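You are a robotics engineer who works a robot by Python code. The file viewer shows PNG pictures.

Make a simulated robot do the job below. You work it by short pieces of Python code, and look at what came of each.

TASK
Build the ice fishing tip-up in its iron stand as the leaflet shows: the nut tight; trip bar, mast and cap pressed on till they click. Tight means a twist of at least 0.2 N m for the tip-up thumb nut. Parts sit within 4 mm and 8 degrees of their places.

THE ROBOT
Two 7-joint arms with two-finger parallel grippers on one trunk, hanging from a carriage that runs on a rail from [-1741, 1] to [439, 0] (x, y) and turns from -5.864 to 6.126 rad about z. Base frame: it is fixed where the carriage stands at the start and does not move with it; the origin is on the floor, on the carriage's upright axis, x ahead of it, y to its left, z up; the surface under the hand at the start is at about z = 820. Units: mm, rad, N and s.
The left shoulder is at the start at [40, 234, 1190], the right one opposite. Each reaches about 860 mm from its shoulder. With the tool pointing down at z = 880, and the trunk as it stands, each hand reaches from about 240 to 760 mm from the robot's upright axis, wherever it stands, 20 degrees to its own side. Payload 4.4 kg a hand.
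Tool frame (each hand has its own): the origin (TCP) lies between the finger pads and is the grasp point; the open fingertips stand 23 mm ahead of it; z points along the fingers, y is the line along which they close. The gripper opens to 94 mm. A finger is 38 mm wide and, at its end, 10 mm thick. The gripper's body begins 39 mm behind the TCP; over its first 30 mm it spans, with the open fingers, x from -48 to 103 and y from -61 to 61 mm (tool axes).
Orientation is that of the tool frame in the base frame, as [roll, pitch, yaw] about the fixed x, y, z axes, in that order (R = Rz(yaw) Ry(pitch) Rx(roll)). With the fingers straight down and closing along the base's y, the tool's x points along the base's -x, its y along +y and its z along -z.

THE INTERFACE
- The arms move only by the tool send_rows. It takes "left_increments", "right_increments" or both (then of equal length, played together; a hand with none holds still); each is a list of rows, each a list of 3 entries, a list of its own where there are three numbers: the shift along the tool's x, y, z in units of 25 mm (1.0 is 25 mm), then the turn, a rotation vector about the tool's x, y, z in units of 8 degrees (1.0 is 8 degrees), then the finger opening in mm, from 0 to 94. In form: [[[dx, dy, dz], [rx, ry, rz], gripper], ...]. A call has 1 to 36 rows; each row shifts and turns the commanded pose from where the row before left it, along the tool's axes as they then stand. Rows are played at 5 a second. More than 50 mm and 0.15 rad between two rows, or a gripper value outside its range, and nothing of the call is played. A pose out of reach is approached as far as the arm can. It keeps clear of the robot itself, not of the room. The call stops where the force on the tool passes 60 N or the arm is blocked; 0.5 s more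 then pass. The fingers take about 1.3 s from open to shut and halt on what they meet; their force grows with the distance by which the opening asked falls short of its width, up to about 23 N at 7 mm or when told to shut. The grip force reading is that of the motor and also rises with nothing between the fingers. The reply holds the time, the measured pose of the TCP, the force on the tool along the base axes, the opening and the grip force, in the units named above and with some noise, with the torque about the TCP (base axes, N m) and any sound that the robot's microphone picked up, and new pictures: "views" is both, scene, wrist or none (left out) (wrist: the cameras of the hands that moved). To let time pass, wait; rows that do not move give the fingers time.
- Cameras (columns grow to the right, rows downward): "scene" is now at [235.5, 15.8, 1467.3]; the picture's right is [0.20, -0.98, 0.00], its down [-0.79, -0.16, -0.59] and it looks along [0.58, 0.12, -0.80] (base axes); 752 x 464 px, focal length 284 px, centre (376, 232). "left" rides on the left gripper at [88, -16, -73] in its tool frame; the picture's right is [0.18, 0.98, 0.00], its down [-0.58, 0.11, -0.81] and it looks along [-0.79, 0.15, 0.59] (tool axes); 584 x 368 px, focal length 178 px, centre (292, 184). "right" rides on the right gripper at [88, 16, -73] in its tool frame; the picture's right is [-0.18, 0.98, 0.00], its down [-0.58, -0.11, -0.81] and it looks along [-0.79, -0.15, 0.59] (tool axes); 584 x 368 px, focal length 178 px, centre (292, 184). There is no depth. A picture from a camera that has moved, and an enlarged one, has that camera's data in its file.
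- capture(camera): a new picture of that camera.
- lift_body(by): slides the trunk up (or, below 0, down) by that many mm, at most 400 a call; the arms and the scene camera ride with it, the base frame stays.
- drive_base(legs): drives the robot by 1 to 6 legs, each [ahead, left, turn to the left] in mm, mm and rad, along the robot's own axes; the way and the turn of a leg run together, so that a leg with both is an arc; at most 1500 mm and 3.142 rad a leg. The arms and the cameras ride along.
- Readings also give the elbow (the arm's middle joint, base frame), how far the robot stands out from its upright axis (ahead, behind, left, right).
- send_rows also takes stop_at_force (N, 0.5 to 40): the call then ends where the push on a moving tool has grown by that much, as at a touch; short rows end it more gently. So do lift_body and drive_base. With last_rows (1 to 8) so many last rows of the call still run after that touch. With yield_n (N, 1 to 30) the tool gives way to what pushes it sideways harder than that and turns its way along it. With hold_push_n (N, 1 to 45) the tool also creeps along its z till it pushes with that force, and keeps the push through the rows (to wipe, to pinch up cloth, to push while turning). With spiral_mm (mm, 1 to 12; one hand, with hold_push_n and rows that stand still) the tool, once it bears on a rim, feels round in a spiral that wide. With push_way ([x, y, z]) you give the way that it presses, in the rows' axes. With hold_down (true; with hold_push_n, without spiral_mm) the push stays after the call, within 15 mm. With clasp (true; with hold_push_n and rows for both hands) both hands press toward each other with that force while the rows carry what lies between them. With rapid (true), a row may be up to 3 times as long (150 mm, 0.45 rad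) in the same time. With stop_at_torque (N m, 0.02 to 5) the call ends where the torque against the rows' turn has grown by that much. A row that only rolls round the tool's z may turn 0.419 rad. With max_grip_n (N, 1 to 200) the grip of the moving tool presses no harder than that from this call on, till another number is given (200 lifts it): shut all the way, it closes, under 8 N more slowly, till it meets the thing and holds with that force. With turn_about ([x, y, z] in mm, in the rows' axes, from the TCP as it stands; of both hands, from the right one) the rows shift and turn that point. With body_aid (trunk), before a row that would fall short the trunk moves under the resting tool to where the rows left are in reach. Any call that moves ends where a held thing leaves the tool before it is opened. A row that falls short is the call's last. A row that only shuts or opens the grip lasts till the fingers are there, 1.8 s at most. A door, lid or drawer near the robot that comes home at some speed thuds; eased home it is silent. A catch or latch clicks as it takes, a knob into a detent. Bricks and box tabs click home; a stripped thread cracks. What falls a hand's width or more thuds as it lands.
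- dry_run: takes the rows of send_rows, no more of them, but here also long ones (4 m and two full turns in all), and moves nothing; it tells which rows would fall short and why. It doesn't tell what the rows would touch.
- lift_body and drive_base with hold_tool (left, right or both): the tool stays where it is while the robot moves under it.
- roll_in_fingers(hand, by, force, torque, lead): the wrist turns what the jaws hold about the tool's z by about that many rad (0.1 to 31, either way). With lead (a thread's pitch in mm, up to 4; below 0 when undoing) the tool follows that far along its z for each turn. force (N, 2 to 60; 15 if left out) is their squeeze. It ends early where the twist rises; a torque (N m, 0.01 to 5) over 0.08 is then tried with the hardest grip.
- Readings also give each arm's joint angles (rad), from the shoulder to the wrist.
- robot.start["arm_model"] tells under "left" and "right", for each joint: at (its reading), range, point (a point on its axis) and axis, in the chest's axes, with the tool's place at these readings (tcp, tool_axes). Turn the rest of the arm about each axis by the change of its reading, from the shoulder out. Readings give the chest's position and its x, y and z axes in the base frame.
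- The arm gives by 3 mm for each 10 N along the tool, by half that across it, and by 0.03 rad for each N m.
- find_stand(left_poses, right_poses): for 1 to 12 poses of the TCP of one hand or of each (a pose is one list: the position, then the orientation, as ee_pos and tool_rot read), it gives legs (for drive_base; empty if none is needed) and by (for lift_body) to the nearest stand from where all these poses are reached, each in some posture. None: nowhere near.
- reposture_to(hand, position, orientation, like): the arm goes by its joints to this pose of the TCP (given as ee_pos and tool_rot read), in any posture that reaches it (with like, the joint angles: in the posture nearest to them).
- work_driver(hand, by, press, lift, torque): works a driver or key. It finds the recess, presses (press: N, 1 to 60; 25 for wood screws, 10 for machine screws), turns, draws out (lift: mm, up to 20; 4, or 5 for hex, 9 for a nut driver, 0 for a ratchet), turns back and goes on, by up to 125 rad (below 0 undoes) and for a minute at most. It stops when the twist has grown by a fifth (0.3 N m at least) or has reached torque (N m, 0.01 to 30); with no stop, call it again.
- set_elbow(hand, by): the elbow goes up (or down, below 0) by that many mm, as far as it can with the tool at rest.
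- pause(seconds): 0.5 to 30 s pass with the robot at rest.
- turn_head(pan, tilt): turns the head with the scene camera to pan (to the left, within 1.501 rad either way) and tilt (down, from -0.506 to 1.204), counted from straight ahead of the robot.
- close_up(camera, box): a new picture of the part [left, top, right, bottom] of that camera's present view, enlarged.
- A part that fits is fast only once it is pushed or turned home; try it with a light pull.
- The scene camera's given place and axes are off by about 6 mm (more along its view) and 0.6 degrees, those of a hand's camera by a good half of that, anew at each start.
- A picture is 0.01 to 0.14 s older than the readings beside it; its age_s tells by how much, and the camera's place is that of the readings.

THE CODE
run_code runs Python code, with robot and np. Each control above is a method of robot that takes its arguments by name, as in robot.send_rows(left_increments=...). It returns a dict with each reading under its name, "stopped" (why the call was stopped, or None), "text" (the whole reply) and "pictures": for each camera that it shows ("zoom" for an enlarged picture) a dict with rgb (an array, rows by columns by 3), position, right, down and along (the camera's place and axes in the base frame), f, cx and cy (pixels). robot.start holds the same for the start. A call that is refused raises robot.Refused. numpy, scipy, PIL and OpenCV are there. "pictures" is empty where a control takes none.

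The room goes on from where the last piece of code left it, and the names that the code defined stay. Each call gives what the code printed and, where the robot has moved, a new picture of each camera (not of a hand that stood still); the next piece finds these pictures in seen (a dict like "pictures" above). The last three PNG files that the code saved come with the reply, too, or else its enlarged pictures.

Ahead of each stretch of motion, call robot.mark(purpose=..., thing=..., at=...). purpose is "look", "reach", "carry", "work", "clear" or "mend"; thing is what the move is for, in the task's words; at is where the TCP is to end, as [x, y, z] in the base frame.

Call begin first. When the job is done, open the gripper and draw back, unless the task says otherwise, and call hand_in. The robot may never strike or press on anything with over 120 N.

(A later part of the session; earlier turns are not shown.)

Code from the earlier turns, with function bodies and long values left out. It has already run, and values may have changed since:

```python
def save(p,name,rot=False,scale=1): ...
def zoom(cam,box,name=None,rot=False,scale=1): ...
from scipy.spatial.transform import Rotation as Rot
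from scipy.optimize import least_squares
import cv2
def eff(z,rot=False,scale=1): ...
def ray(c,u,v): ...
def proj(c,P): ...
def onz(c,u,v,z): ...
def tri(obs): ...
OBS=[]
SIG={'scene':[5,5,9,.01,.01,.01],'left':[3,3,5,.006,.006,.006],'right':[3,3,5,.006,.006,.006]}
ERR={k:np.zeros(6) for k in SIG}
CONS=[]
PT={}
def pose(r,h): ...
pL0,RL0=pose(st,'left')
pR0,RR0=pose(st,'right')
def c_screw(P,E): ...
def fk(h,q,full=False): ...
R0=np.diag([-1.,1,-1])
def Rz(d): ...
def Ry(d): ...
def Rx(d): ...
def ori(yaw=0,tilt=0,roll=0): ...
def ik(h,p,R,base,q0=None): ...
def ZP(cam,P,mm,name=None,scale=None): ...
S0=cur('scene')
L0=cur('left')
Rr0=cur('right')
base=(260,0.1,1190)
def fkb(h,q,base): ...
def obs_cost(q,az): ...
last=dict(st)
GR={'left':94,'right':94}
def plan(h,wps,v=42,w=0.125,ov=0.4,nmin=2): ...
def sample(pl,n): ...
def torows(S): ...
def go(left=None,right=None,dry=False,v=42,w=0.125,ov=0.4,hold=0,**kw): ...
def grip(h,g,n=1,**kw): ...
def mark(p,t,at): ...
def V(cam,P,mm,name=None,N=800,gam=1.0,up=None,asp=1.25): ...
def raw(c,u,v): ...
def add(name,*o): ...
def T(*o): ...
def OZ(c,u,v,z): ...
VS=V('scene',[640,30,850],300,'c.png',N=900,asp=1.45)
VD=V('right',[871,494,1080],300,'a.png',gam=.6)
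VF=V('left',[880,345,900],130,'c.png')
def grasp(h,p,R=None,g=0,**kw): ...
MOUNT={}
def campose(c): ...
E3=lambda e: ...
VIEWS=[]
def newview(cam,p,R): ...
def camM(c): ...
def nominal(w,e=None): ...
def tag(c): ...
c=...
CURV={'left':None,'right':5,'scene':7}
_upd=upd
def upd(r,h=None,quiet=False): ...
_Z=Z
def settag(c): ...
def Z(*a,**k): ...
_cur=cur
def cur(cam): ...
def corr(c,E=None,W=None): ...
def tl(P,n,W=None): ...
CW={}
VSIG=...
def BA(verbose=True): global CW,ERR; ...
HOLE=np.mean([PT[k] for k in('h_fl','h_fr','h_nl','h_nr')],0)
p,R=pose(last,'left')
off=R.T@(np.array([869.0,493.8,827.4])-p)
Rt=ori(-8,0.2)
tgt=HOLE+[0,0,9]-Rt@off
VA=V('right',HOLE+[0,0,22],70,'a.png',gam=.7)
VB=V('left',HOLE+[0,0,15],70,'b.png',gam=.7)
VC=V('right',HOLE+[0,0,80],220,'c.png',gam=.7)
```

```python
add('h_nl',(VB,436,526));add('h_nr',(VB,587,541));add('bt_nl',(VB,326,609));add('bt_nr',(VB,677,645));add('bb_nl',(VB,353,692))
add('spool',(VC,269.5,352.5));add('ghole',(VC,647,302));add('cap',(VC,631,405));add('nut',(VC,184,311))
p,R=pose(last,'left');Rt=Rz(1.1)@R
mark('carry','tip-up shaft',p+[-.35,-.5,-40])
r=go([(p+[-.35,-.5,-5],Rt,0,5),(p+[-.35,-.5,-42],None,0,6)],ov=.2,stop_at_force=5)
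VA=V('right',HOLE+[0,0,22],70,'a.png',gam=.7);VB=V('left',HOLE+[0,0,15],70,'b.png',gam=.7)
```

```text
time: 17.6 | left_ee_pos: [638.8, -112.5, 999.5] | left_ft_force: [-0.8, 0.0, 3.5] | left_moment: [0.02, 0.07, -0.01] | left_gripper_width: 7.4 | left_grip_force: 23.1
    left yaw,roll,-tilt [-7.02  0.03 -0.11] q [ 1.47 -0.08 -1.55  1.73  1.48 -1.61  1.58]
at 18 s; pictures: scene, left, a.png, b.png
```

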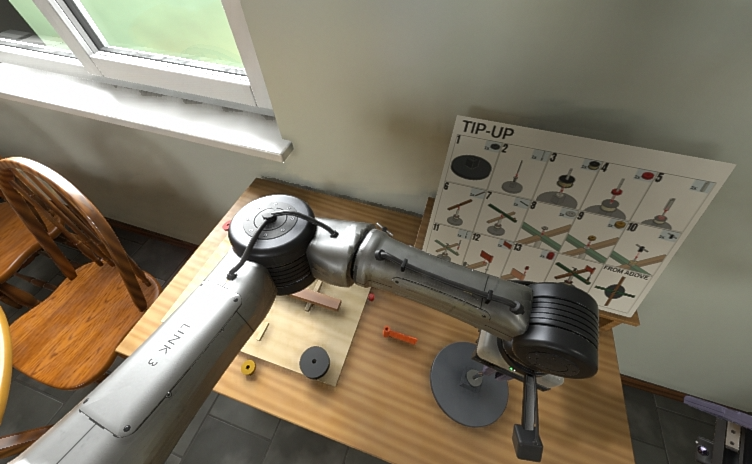

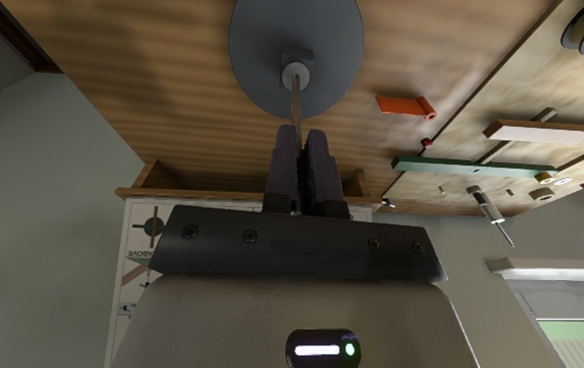

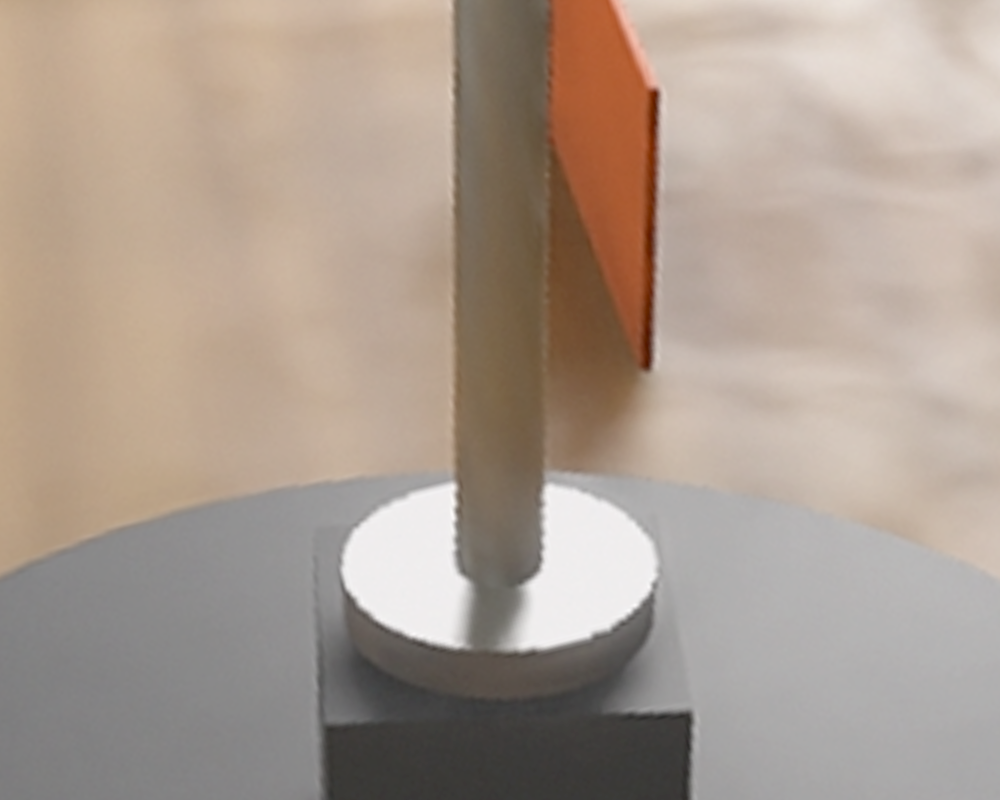

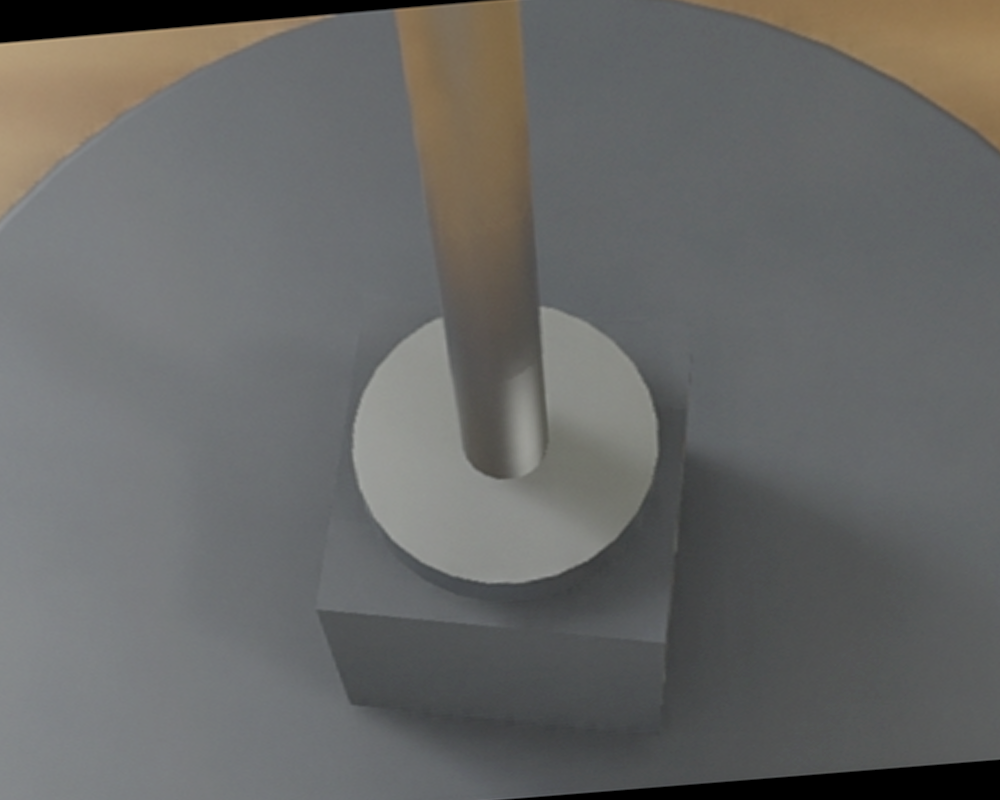

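```python
add('collar2',(VA,500,564),(VB,505.5,443));add('bt_nl',(VB,317,608));add('bt_nr',(VB,665,642))
BA(['collar2','spool','nut','cap','board_nr','h_nl'])
print('table edge',OZ(VC,128,212,819.4),OZ(VC,14,585,819.4),'spool dia',np.linalg.norm(OZ(VC,212,356,853)-OZ(VC,327,350,853)))
def fwd(yaw): return np.array([np.cos(np.radians(yaw)),np.sin(np.radians(yaw)),0])
Rs=ori(-45,47);gs=np.r_[PT['spool'][:2],862.5]-11*fwd(-45)
p,R=pose(last,'left')
Lw=[(p+[0,0,75],None,84,30),(gs+[0,0,70],Rs),(gs,None,None,22)]
go(Lw,dry=True,ov=.3)
print(ik('left',gs,Rs,base,np.array(last['left_joint angles'])),ik('left',gs+[0,0,70],Rs,base,np.array(last['left_joint angles'])))
for a in sample(plan('left',Lw,ov=.3),20): print(a[0])
```

```text
cost 32.016710451382664 501 240 worst view shift 1.6
scene [2.35 3.12 5.96] [-0.55  0.18 -0.17] sd [1.1  1.18 1.09 0.11 0.11 0.1 ]
left [3.68 1.24 5.27] [ 0.32 -0.11 -0.46] sd [0.23 0.45 0.69 0.08 0.07 0.06]
right [5.36 0.73 8.31] [-0.08  0.34  0.2 ] sd [0.22 0.49 0.72 0.08 0.05 0.06]
board_nr [549.   135.38 827.57] sd [0.69 0.61 0.9 ] [1.1, 0.8, 0.5]
cap [746.23 126.29 836.89] sd [1.12 0.85 1.35] [0.4, 0.3, 0.1]
collar2 [ 637.22 -112.35  871.38] sd [0.58 0.48 0.68] [0.0, 0.0]
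h_nl [ 630.93 -105.01  866.68] sd [0.56 0.4  0.55] [0.7, 1.0, 0.7, 0.4, 0.2, 0.2]
nut [526.62 315.36 835.39] sd [0.83 0.61 1.38] [0.6, 0.4, 0.3]
spool [574.78 188.71 853.05] sd [0.65 0.48 0.85] [0.7, 0.5, 0.3, 0.2, 0.3]
table edge [471.11 620.24 819.4 ] [470.    35.33 819.4 ] spool dia 57.05778039966853
20 rows left hand would fall short: row 12, 13, 14, 15, 16 (row 12: joint 4 at its end (1 is at the shoulder); short by 28.0 mm and 0.087 rad; another posture of the arm reaches the last pose; with body_aid the robot looks for a place from which the rows are in reach)
(array([ 1.  ,  1.13, -1.83,  2.44,  0.11, -0.68,  0.97]), np.float64(0.008038391686282184), np.float64(0.07365356345601937), array([ 396.38,  576.38, 1081.49])) (array([ 1.6 ,  1.08, -2.3 ,  2.51,  0.14, -0.63,  1.22]), np.float64(20.788914821722255), np.float64(4.440892098500626e-16), array([ 441.63,  574.39, 1175.51]))
[ 638.8 -112.5  999.5]
[ 638.8  -112.5  1006.86]
[ 638.8  -112.5  1024.56]
[ 638.8  -112.5  1046.07]
[ 638.61 -111.68 1064.45]
[ 636.49 -102.54 1069.71]
[ 632.33  -84.66 1061.7 ]
[ 626.54  -59.75 1050.26]
[ 619.53  -29.56 1036.38]
[ 611.68    4.2  1020.87]
[ 603.41   39.8  1004.51]
[595.12  75.49 988.11]
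[587.2  109.57 972.45]
[580.06 140.29 958.33]
[574.1  165.94 946.54]
[569.73 184.78 937.88]
[567.33 195.08 926.02]
[567.   196.49 908.03]
[567.   196.49 887.25]
[567.   196.49 869.82]
[567.   196.49 862.5 ]
at 18 s; pictures: scene
```

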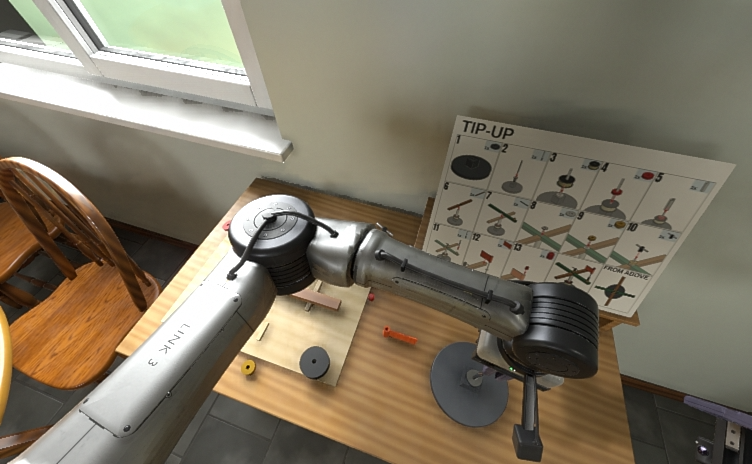

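```python
Rs=ori(-48,47);gs=np.r_[PT['spool'][:2],862.5]-11*fwd(-48)
Lw=[(p+[0,0,75],None,86,30),(gs+[52,-42,58],Rs),(gs,None,None,22)]
go(Lw,dry=True,ov=.3)
for a in sample(plan('left',Lw,ov=.3),22): print(a[0],'spool in tool',a[1].T@(PT['spool']-a[0]),'corner z',(a[0]+a[1]@[19,0,23])[2].round(),'cam',a[0]+a[1]@[110,-16,-70])
```

```text
21 rows every row is in reach
[ 638.8 -112.5  999.5] spool in tool [100.66 291.04 146.42] corner z 976.0 cam [ 527.53 -114.95 1069.27]
[ 638.8  -112.5  1006.41] spool in tool [100.68 291.03 153.33] corner z 983.0 cam [ 527.53 -114.95 1076.18]
[ 638.8  -112.5  1023.19] spool in tool [100.71 291.02 170.11] corner z 1000.0 cam [ 527.53 -114.95 1092.96]
[ 638.8  -112.5  1043.94] spool in tool [100.75 291.01 190.85] corner z 1021.0 cam [ 527.53 -114.95 1113.71]
[ 638.78 -112.21 1062.55] spool in tool [101.12 290.71 209.29] corner z 1040.0 cam [ 527.45 -114.55 1132.24]
[ 638.34 -106.15 1069.98] spool in tool [108.12 284.59 212.97] corner z 1047.0 cam [ 525.83 -106.18 1137.79]
[ 637.4   -93.16 1063.36] spool in tool [121.83 271.   198.3 ] corner z 1039.0 cam [ 522.61  -88.24 1127.04]
[ 636.05  -74.49 1052.61] spool in tool [138.49 250.37 176.03] corner z 1028.0 cam [ 518.52  -62.45 1110.05]
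[ 634.37  -51.35 1039.28] spool in tool [154.16 223.4  148.98] corner z 1013.0 cam [ 514.38  -30.6  1088.56]
[ 632.46  -25.   1024.1 ] spool in tool [165.42 191.35 119.49] corner z 997.0 cam [ 510.93    5.48 1063.59]
[ 630.4     3.35 1007.78] spool in tool [169.96 156.12  90.21] corner z 980.0 cam [ 508.75   43.92 1036.25]
[628.29  32.45 991.02] spool in tool [166.92 120.03  63.6 ] corner z 962.0 cam [ 508.16   82.86 1007.82]
[626.22  61.08 974.53] spool in tool [156.98  85.54  41.63] corner z 945.0 cam [509.19 120.51 979.64]
[624.27  87.99 959.03] spool in tool [142.06  54.77  25.35] corner z 929.0 cam [511.57 155.22 953.11]
[622.53 111.97 945.22] spool in tool [124.86  29.28  14.77] corner z 915.0 cam [514.81 185.49 929.54]
[621.1  131.76 933.82] spool in tool [108.32   9.89   9.  ] corner z 904.0 cam [518.24 209.98 910.19]
[619.35 146.72 924.75] spool in tool [94.01 -3.    6.63] corner z 895.0 cam [520.45 228.05 895.44]
[612.84 159.27 913.65] spool in tool [76.61 -8.39  6.91] corner z 884.0 cam [516.2  242.16 881.33]
[602.67 168.42 901.81] spool in tool [58.67 -7.14  8.58] corner z 872.0 cam [506.32 251.51 869.1 ]
[590.75 178.05 888.52] spool in tool [38.63 -4.73 10.58] corner z 859.0 cam [494.4  261.14 855.81]
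[579.34 187.26 875.8 ] spool in tool [19.45 -2.42 12.49] corner z 846.0 cam [483.   270.35 843.09]
[570.79 194.17 866.26] spool in tool [ 5.07 -0.68 13.92] corner z 837.0 cam [474.45 277.26 833.55]
[567.42 196.89 862.5 ] spool in tool [-0.59  0.   14.49] corner z 833.0 cam [471.08 279.98 829.79]
at 18 s; pictures: scene
```

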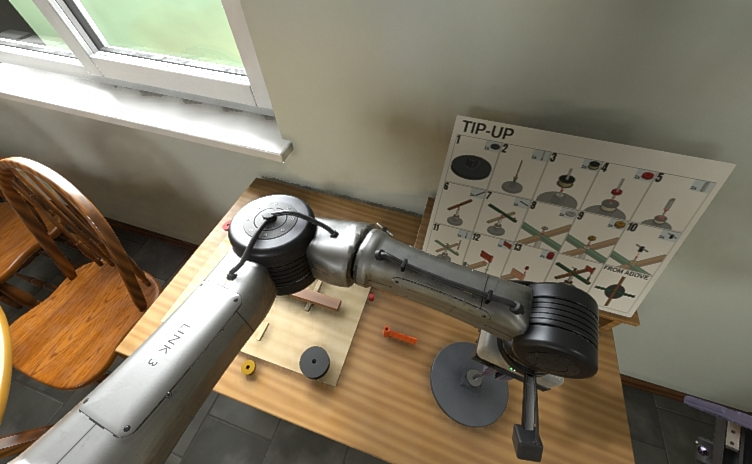

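```python
mark('clear','tip-up shaft',p+[0,0,90])
grip('left',30)
mark('reach','spool',gs)
p,R=pose(last,'left')
r=go([(p+[0,0,90],None,86,30),(gs+[54,-50,58],Rs),(gs,None,None,22)],ov=.3)
VA=V('left',PT['spool']-[0,0,5],90,'a.png',gam=.7);VB=V('right',PT['spool'],130,'b.png',gam=.7);VC=V('right',[637.2,-112.4,1010],60,'c.png',gam=.8)
```

```text
time: 18.7 | left_ee_pos: [638.8, -112.5, 999.4] | left_ft_force: [0.5, 0.2, 0.2] | left_mean force: [0.04, 0.03, -0.02] | left_moment: [0.0, 0.02, -0.01] | left_gripper_width: 30.5 | left_grip_force: 0.1
    left yaw,roll,-tilt [-7.02  0.03 -0.11] q [ 1.47 -0.08 -1.55  1.73  1.48 -1.61  1.58]
time: 23.5 | left_ee_pos: [567.4, 197.5, 860.1] | left_ft_force: [0.1, 0.6, 0.2] | left_moment: [0.02, 0.01, -0.04] | left_gripper_width: 86.4 | left_grip_force: 0.0
    left yaw,roll,-tilt [-47.77  -0.06 -46.93] q [ 0.99  1.14 -1.81  2.43  0.18 -0.64  0.89]
at 23 s; pictures: scene, left, a.png, b.png, c.png
```

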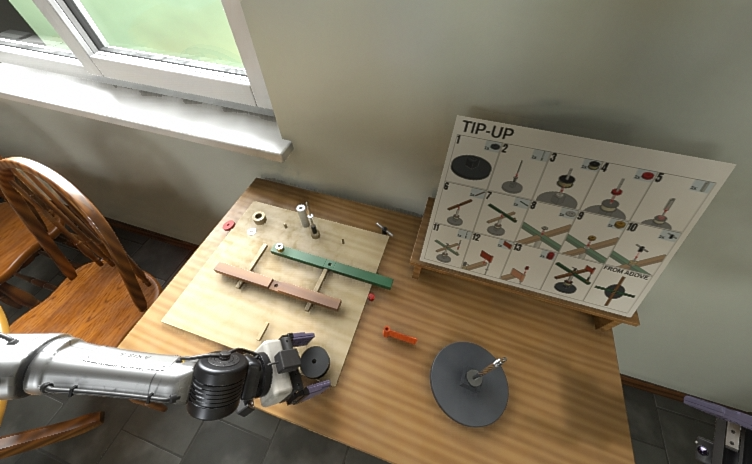

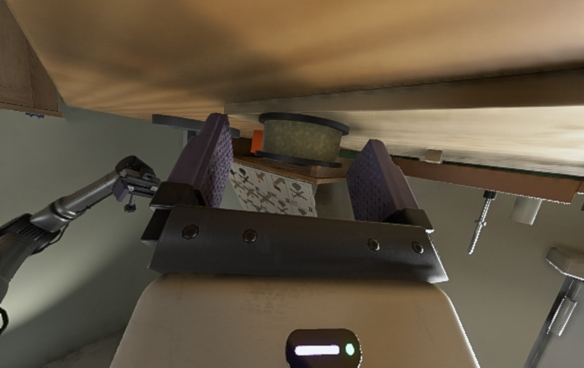

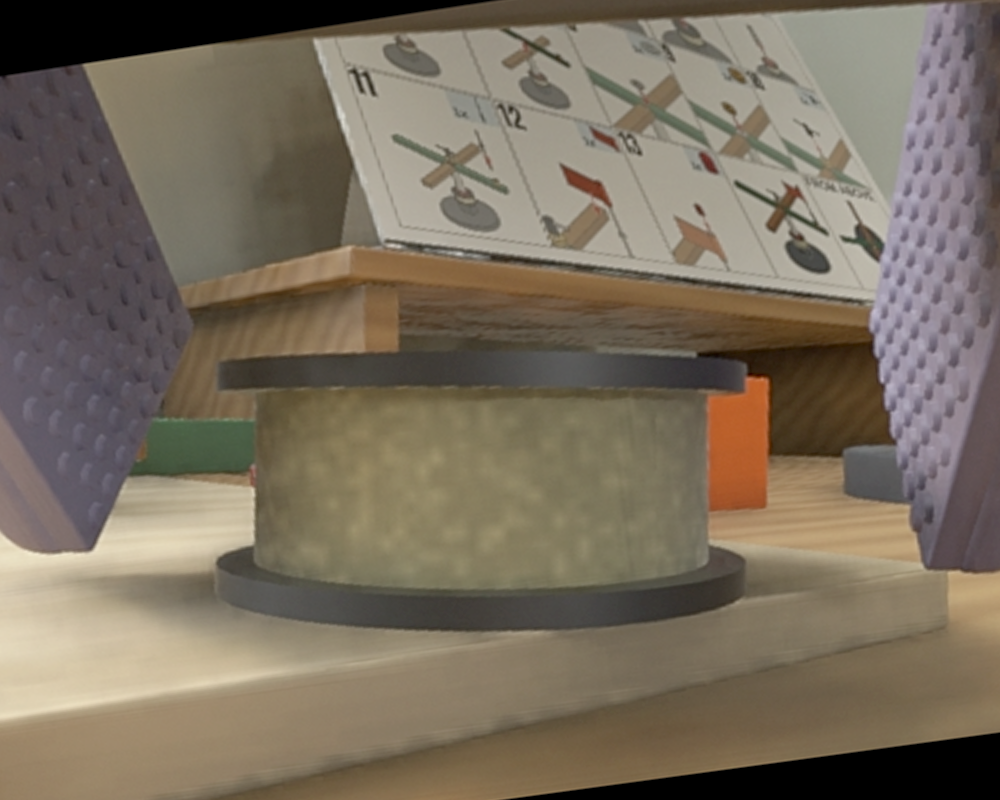

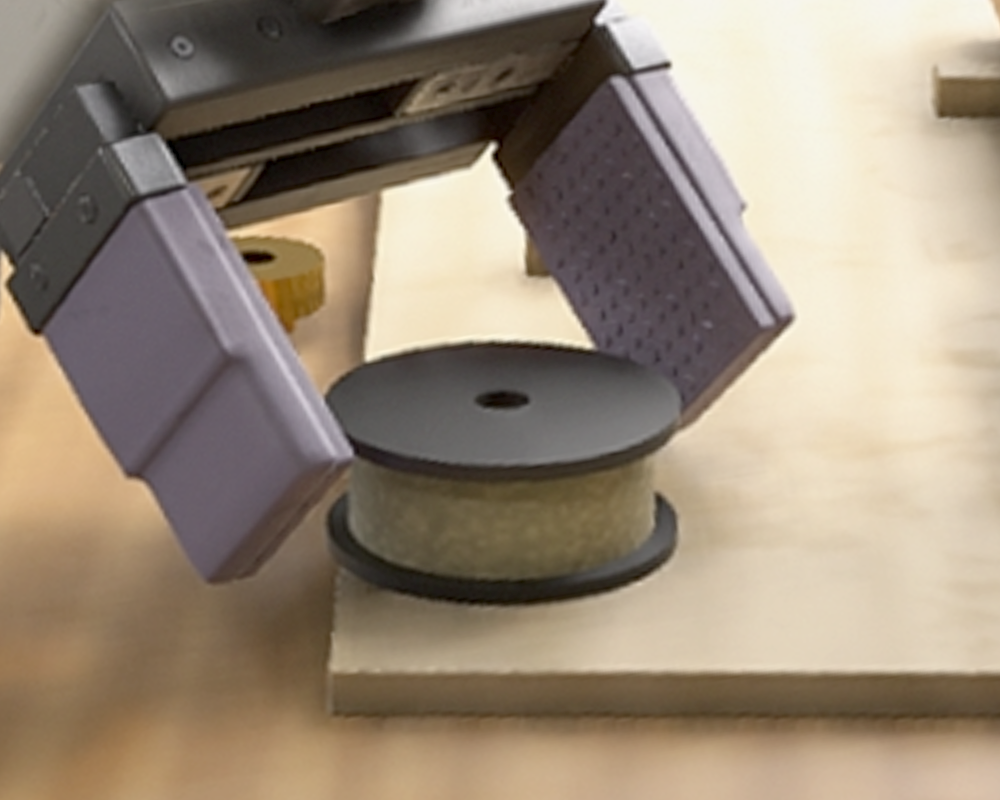

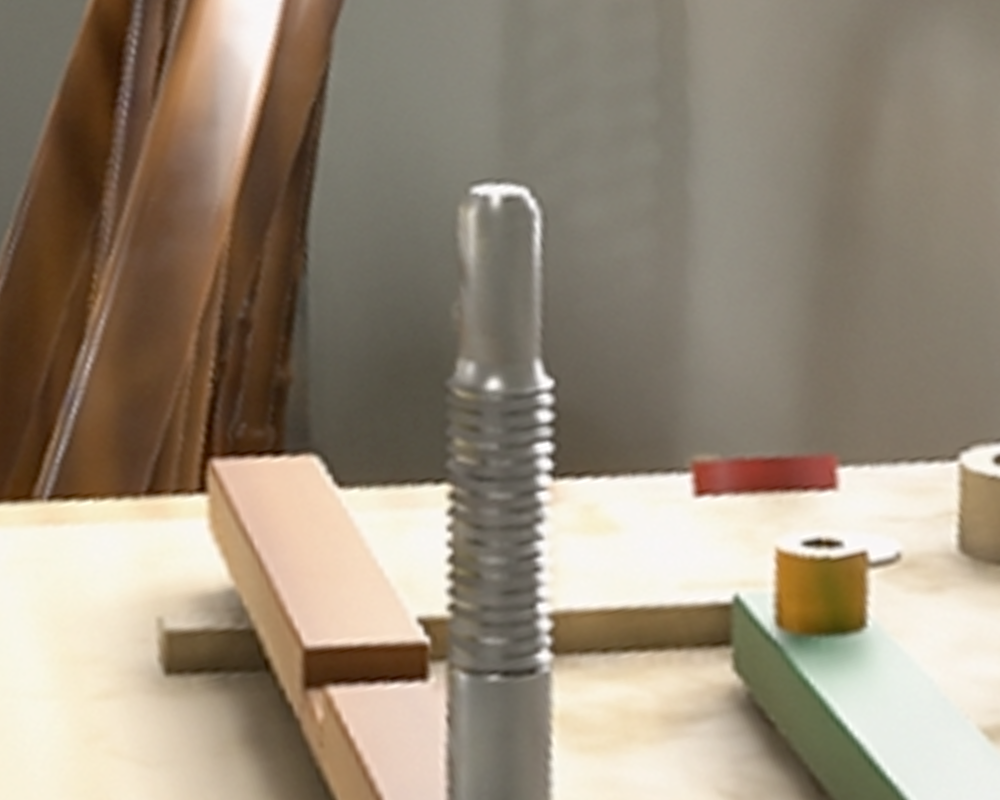

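```python
def vpose(c):
    w=VIEWS[(c['src'] if 'src' in c else c)['view']];return w['p']+w['e'][:3],cv2.Rodrigues(w['e'][3:])[0]@w['R']
def intool(c,u,v,axis,val):
    c_,u,v=raw(c,u,v);o,d=ray(corr(c_),u,v);p,R=vpose(c);o=R.T@(o-p);d=R.T@d;return o+d*(val-o[axis])/d[axis]
print('fingers',intool(VA,92,550,2,23),intool(VA,927,571,2,23))
P,e=T((VA,482,361),(VB,502.5,399));p,R=pose(last,'left');print(P,e,R.T@(P-p))
add('spool',(VA,482,361));add('board_nr',(VA,947,572),(VB,330,670));add('flag_tt',(VA,768,377))
VS=V('scene',[637.2,-112.4,1020],50,'a.png',gam=.8);VTIP=VC
```

```text
fingers [17.98 44.89 23.  ] [ 18.6  -44.38  23.  ]
[575.18 190.97 852.39] [0. 0.] [-1.24  1.38 12.62]
at 23 s; pictures: a.png
```

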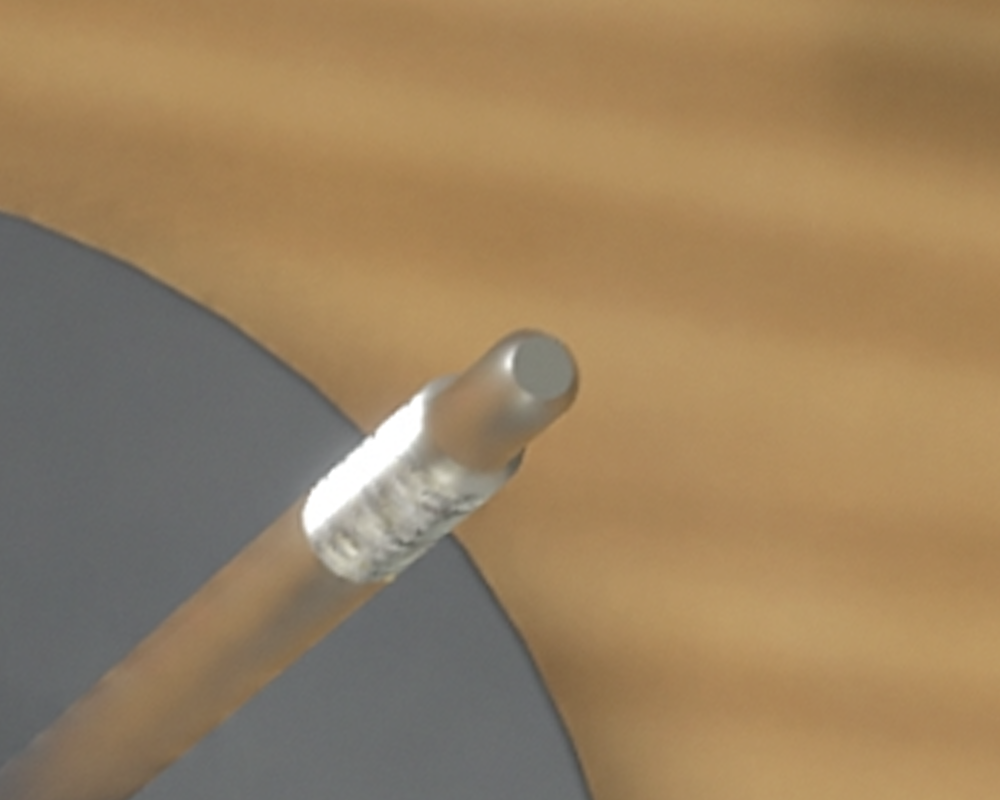

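```python
add('tip',(VTIP,499.5,187),(VS,541,367));BA(['tip','spool','collar2'])
TIP=PT['tip'].copy()
mark('reach','spool',p)
grip('left',0,2)
VA=V('left',PT['spool']-[0,0,5],90,'a.png',gam=.7);VB=V('right',PT['spool'],130,'b.png',gam=.7)
p,R=pose(last,'left');off=R.T@(PT['spool']-[0,0,25.6]-p);off[1]=0;print(off)
Rt=Rz(8)@R;tgt=TIP+[0,0,7]-Rt@off
Lw=[(p+[40,-45,55],None,0,30),(tgt+[-5,85,20],Rt),(tgt+[0,0,14]),(tgt,None,None,20)]
Lw[2]=(tgt+[0,0,14],)
go(Lw,dry=True,ov=.45)
for a in sample(plan('left',Lw,ov=.45),18): print(a[0]+a[1]@off-TIP)
```

```text
cost 38.46908383714904 519 249 worst view shift 2.2
scene [2.38 3.13 6.77] [-0.51  0.18 -0.14] sd [1.08 1.1  1.03 0.11 0.11 0.1 ]
left [3.86 1.21 6.04] [ 0.35 -0.13 -0.44] sd [0.22 0.45 0.55 0.07 0.07 0.06]
right [5.22 0.73 9.08] [-0.04  0.32  0.22] sd [0.21 0.49 0.61 0.08 0.05 0.06]
collar2 [ 637.99 -112.26  870.92] sd [0.47 0.47 0.64] [0.1, 0.0]
spool [575.81 189.21 852.53] sd [0.45 0.43 0.51] [0.5, 2.1, 0.9, 0.2, 0.6, 1.6]
tip [ 637.91 -112.59 1025.74] sd [0.46 0.58 0.46] [0.6, 0.7]
time: 24.9 | left_ee_pos: [567.5, 197.0, 860.1] | left_ft_force: [0.3, 0.5, 0.5] | left_mean force: [0.03, -0.1, 0.25] | left_moment: [0.02, 0.03, -0.03] | left_gripper_width: 56.6 | left_grip_force: 23.0
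    left yaw,roll,-tilt [-47.77  -0.06 -46.93] q [ 0.99  1.14 -1.81  2.43  0.18 -0.64  0.89]
[16.48  0.   30.95]
16 rows left hand would fall short: row 7 (row 7: joint 4 at its end (1 is at the shoulder); short by 20.0 mm and 0.017 rad; another posture of the arm reaches the last pose; with body_aid the robot looks for a place from which the rows are in reach)
[ -62.8   301.16 -198.81]
[ -59.71  297.68 -194.56]
[ -52.03  289.04 -184.  ]
[ -42.13  277.9  -170.38]
[ -32.09  264.1  -154.15]
[ -23.72  244.94 -133.21]
[ -19.52  224.72 -112.45]
[-17.22 202.64 -90.41]
[-14.66 178.   -65.83]
[-12.03 152.79 -40.67]
[ -9.56 128.98 -16.9 ]
[ -7.39 107.74   3.45]
[-5.24 82.6  17.82]
[-3.38 56.95 24.34]
[-2.08 35.33 23.49]
[-0.94 15.95 22.13]
[-0.17  2.88 20.04]
[ 0.    0.   12.16]
[0. 0. 7.]
at 25 s; pictures: scene, left, a.png, b.png
```

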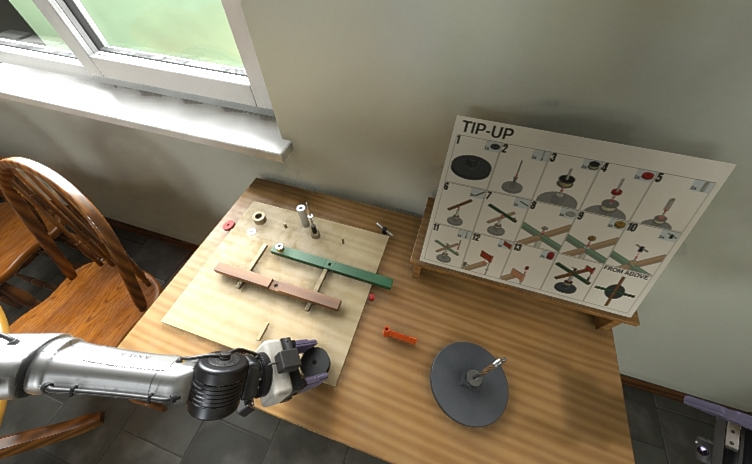

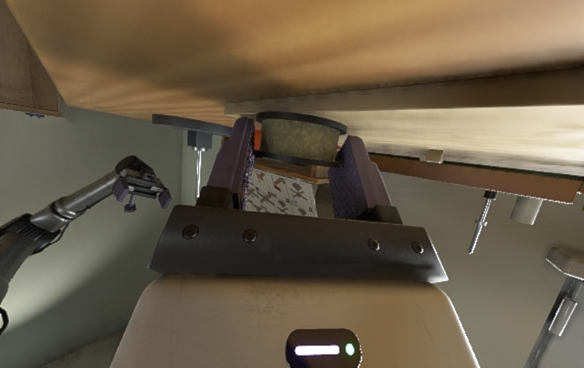

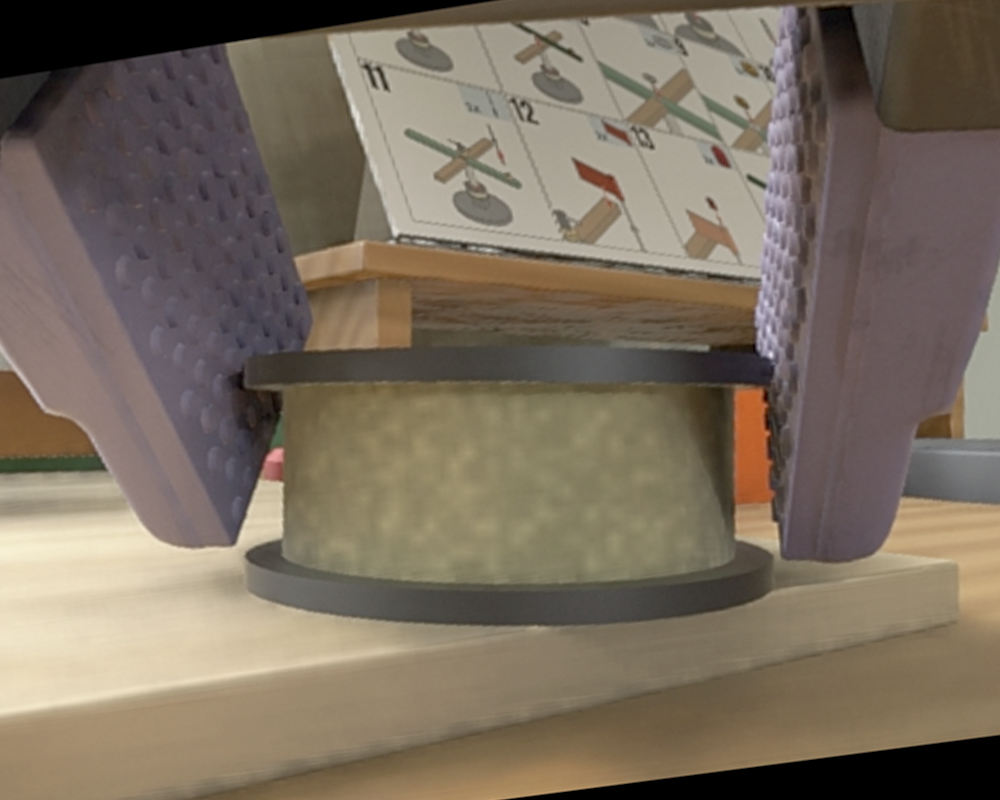

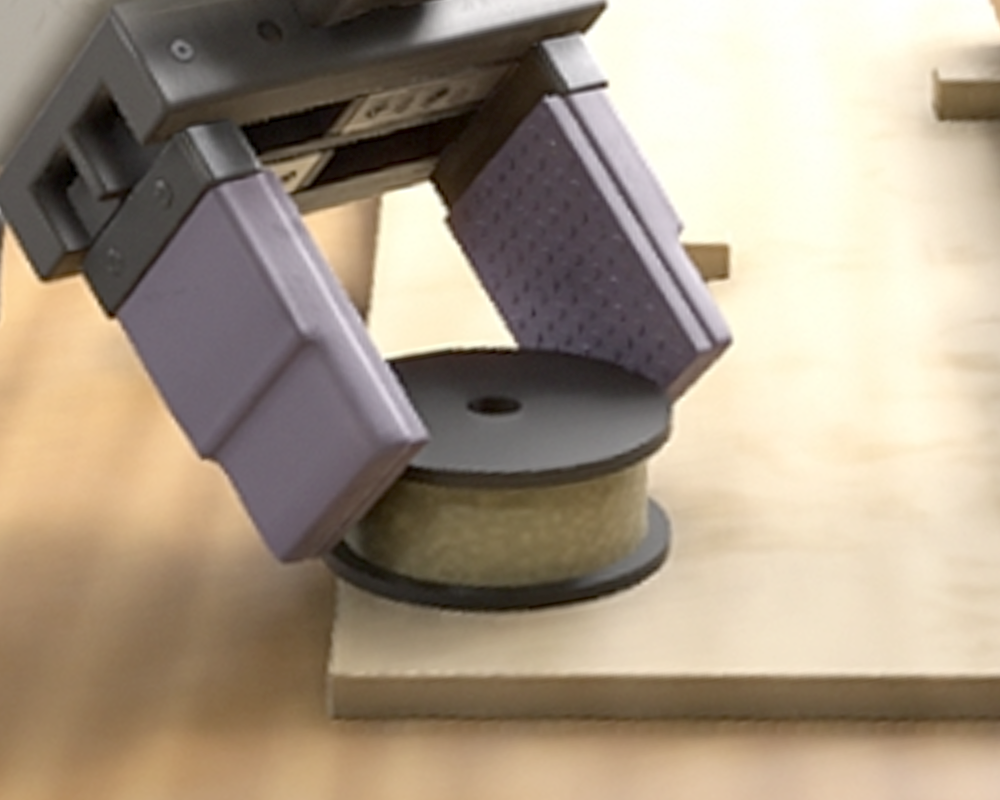

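```python
def ok(left=None,right=None,**k):
    pls={h:plan(h,x,**k) for h,x in (('left',left),('right',right)) if x};n=min(36,int(np.ceil(max(p[3] for p in pls.values()))))
    t=robot.dry_run(**{h+'_increments':torows(sample(p,n)) for h,p in pls.items()})['text']
    if not t.startswith('every row'): print('DRY:',t)
    return t.startswith('every row')
Rt=R;tgt=TIP+[0,0,7]-Rt@off
Lw=[(p+[58,-70,65],None,0,30),(tgt+[5,85,20],Rt),(tgt+[0,0,14],),(tgt,None,None,20)]
if ok(Lw,ov=.45):
    mark('carry','spool',tgt);go(Lw,ov=.45)
    VA=V('left',TIP+[0,0,12],75,'a.png',gam=.7);VB=V('right',TIP+[0,0,12],75,'b.png',gam=.7);VS=V('scene',TIP+[0,0,25],100,'c.png',gam=.7)
```

```text
time: 28.5 | left_ee_pos: [627.4, -105.6, 1068.1] | left_ft_force: [0.4, 0.3, -0.1] | left_moment: [-0.03, 0.02, 0.0] | left_gripper_width: 56.6 | left_grip_force: 23.1
    left yaw,roll,-tilt [-47.69   0.02 -46.81] q [ 1.52  0.13 -1.55  2.21  0.78 -1.29  1.24]
scene camera moved [ 492.    39.1 1462. ]
at 29 s; pictures: scene, left, a.png, b.png, c.png
```

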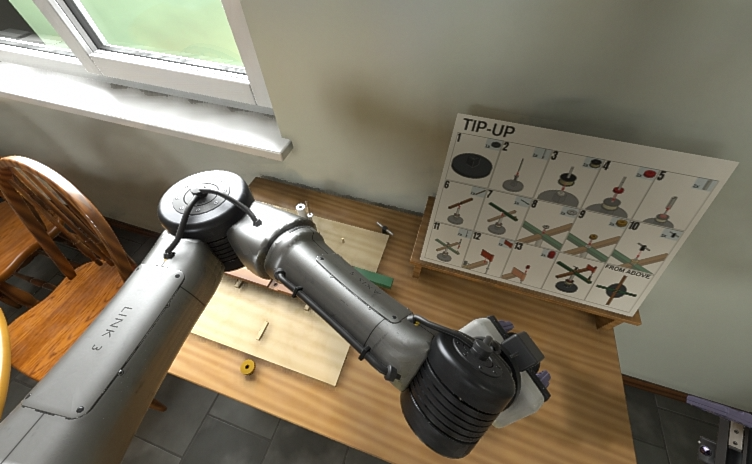

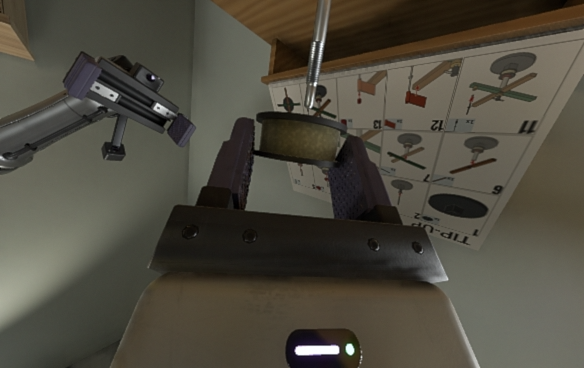

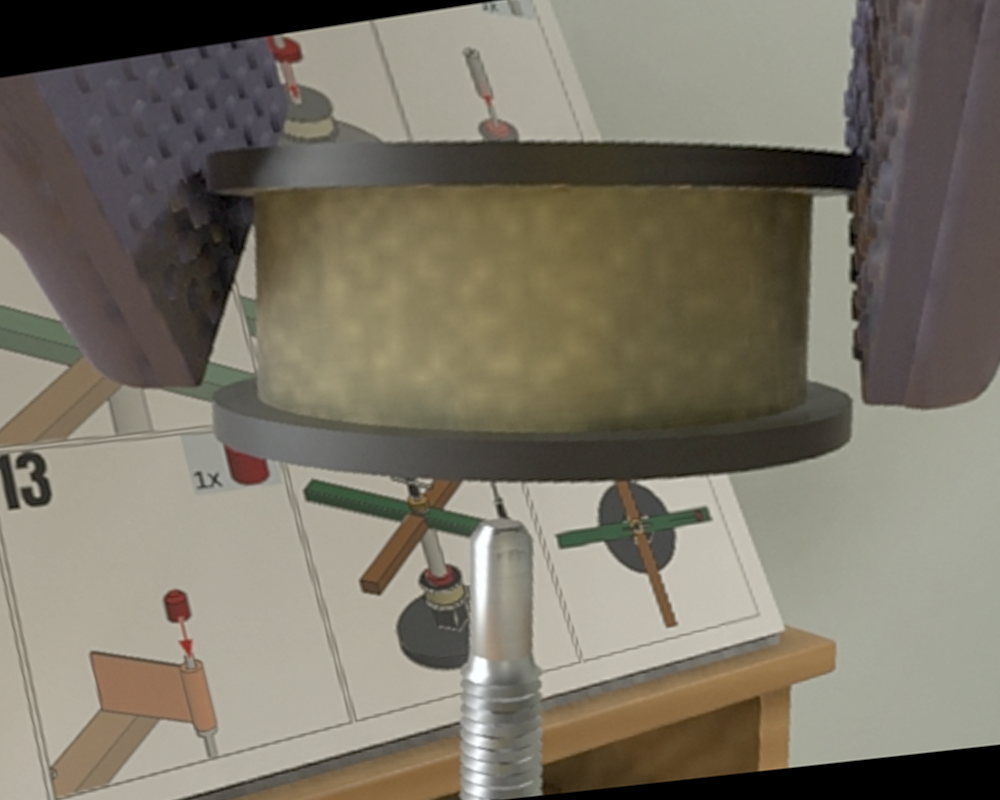

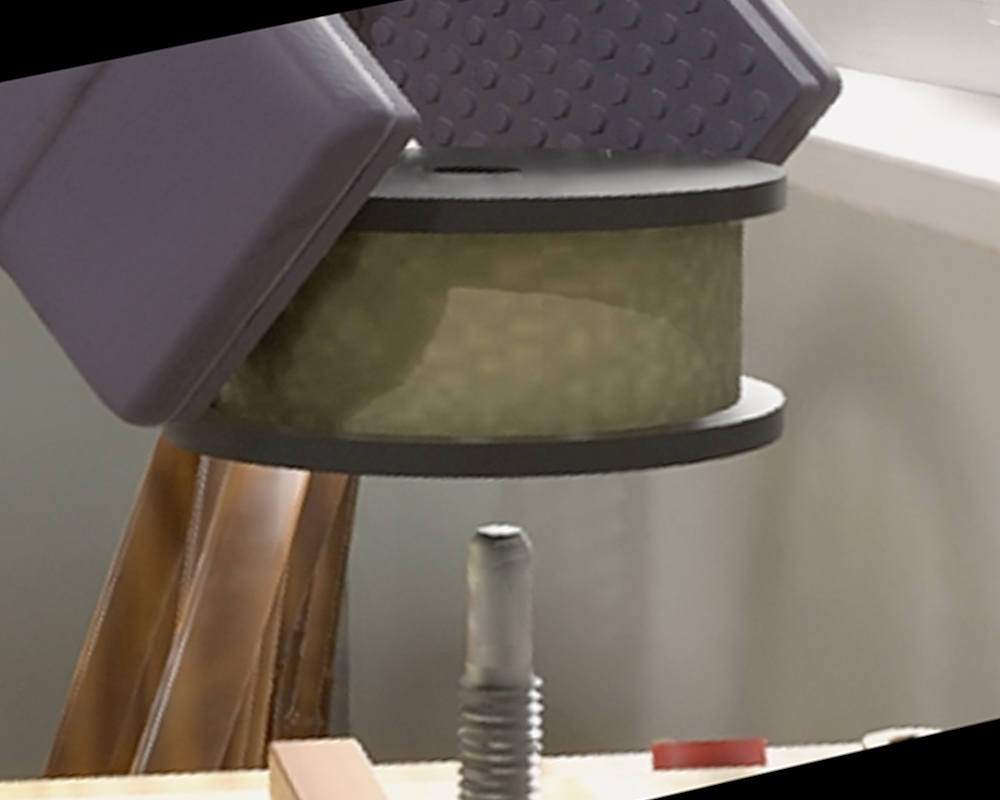

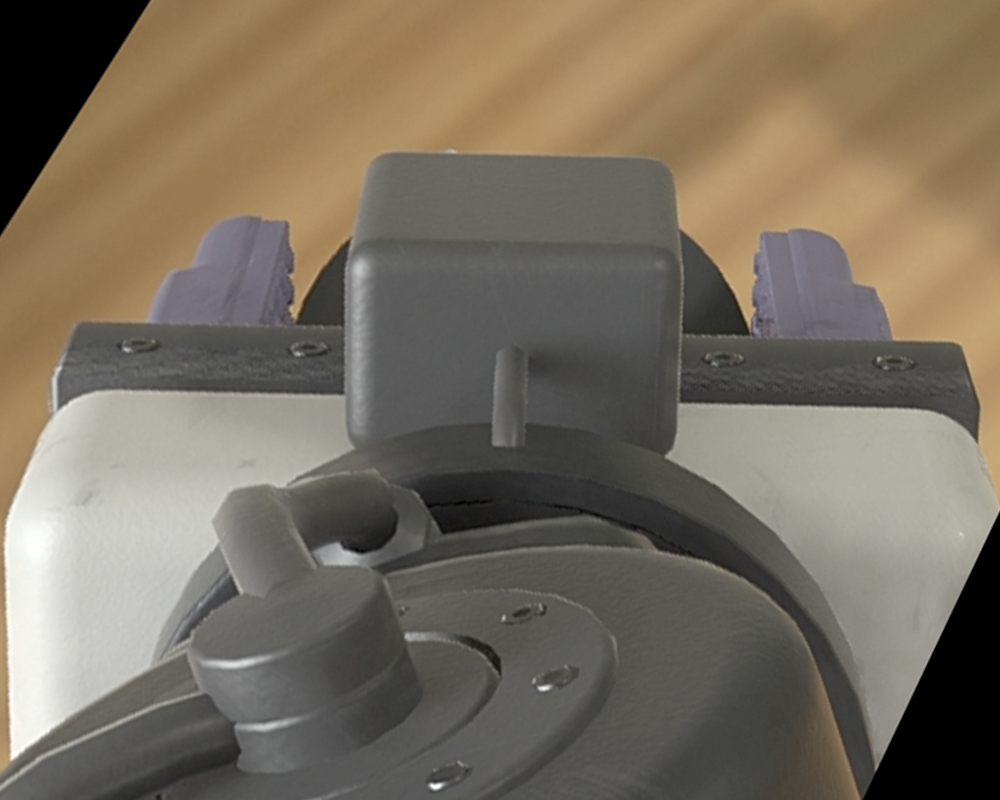

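```python
add('tip',(VA,502,523))
tp,e1=T((VA,502,523),(VB,499,530));sp,e2=T((VA,532.5,425),(VB,474.5,442));print(tp,e1,sp,e2,tp-sp,'tgt was',tgt)
p,R=pose(last,'left');d=tp-sp+[0,0,2.5];print('want',p+d)
go([(p+d,None,0,10)],hold=1)
VA=V('left',TIP+[0,0,12],75,'a.png',gam=.7);VB=V('right',TIP+[0,0,12],75,'b.png',gam=.7)
```

```text
[ 637.85 -112.88 1025.66] [0.26 0.26] [ 635.29 -114.63 1034.82] [0.69 0.69] [ 2.56  1.75 -9.16] tgt was [ 630.3  -104.16 1065.91]
want [ 629.96 -103.85 1061.44]
time: 29.2 | left_ee_pos: [629.1, -103.3, 1061.2] | left_ft_force: [-0.4, -0.3, -0.7] | left_moment: [-0.04, 0.0, 0.02] | left_gripper_width: 56.6 | left_grip_force: 23.1
    left yaw,roll,-tilt [-47.71  -0.06 -46.93] q [ 1.51  0.14 -1.56  2.21  0.76 -1.28  1.23]
at 29 s; pictures: scene, left, a.png, b.png
```

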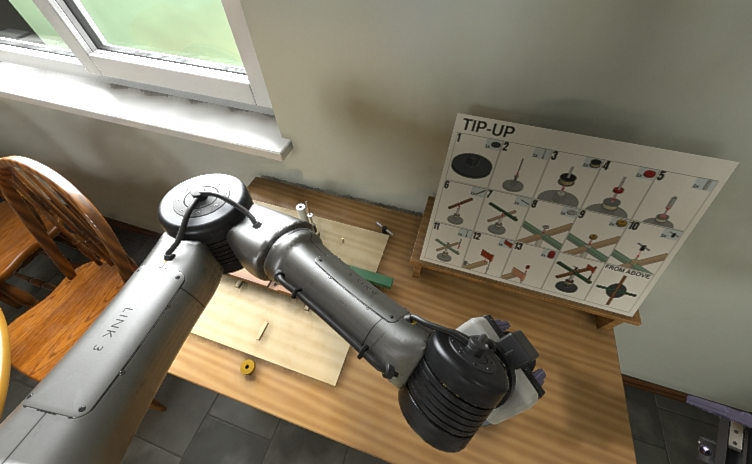

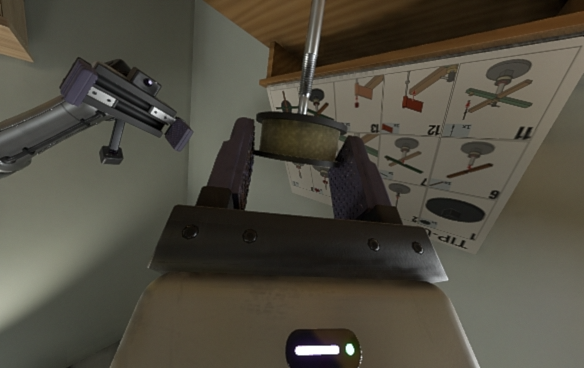

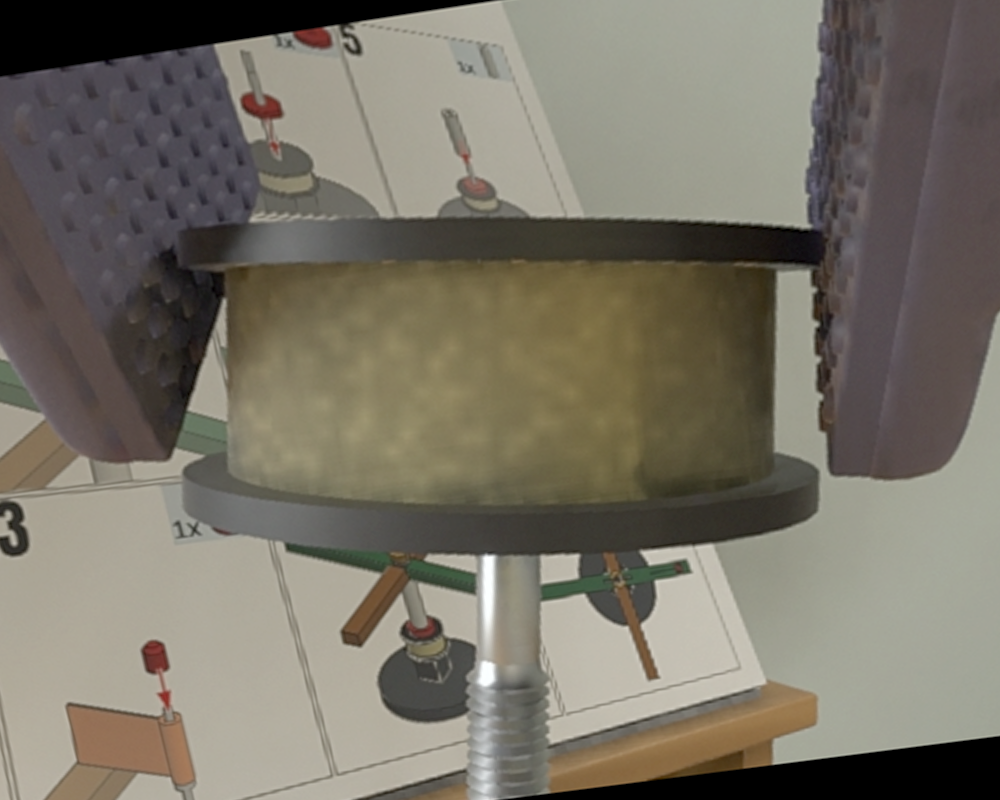

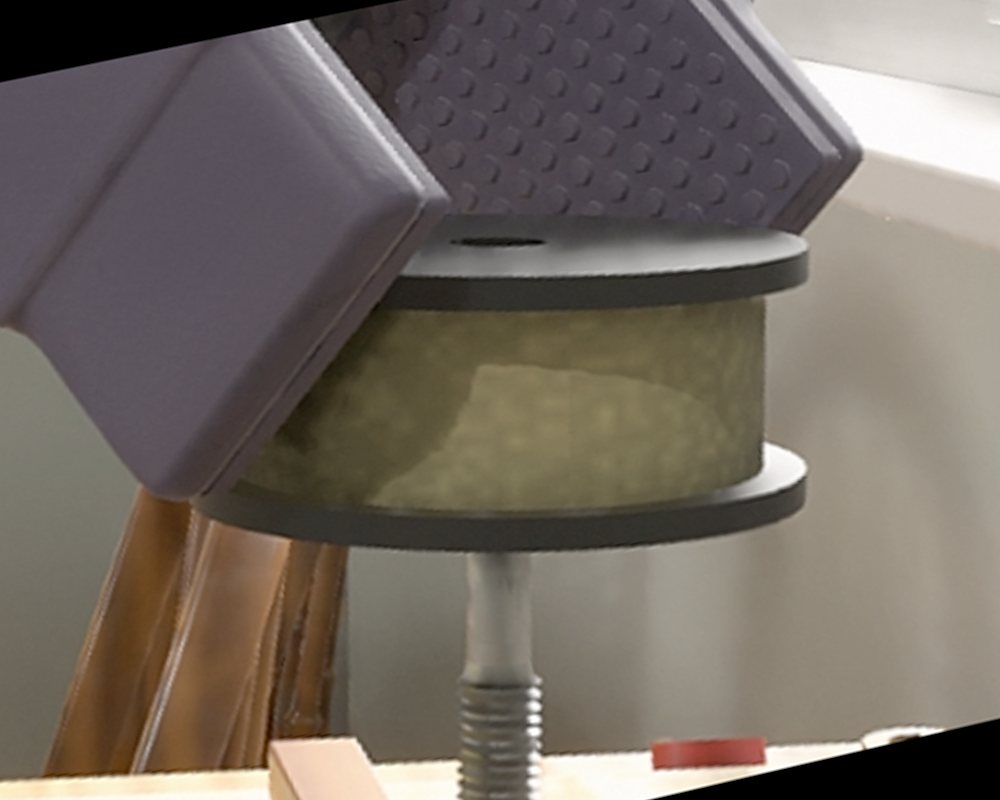

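```python
def line(h,pts,g=None,**kw):
    """pts: (offset from present pose, mm per row)"""
    p,R=pose(last,h);g=GR[h] if g is None else g;S=[(p,R,g)];a=np.zeros(3)
    for d,v in pts:
        d=np.array(d,float);n=max(1,int(np.ceil(np.linalg.norm(d-a)/v)));S+=[(p+a+(d-a)*(i+1)/n,R,g) for i in range(n)];a=d
    r=robot.send_rows(**{h+'_increments':torows(S)},**kw);GR[h]=g;upd(r,h);print('   moved',pose(last,h)[0]-p,'stopped:',r['stopped']);return r
p,R=pose(last,'left');mark('carry','spool',p+[0,-.8,-157.3])
line('left',[([0,-.8,-2],3),([0,-.8,-20],4),([0,-.6,-150],6),([0,-.6,-157.5],2.5)],stop_at_force=4)
VA=V('left',[638,-112.3,885],90,'a.png',gam=.7);VB=V('right',[638,-112.3,930],200,'b.png',gam=.7)
```

```text
time: 36.4 | left_ee_pos: [630.2, -103.2, 905.1] | left_ft_force: [0.6, 0.0, -0.7] | left_moment: [0.0, 0.03, -0.03] | left_gripper_width: 56.6 | left_grip_force: 23.2
    left yaw,roll,-tilt [-47.71  -0.06 -46.75] q [ 1.22  0.16 -1.8   2.08  0.36 -1.14  1.24]
   moved [   1.1    0.1 -156.1] stopped: None
at 36 s; pictures: scene, left, a.png, b.png
```

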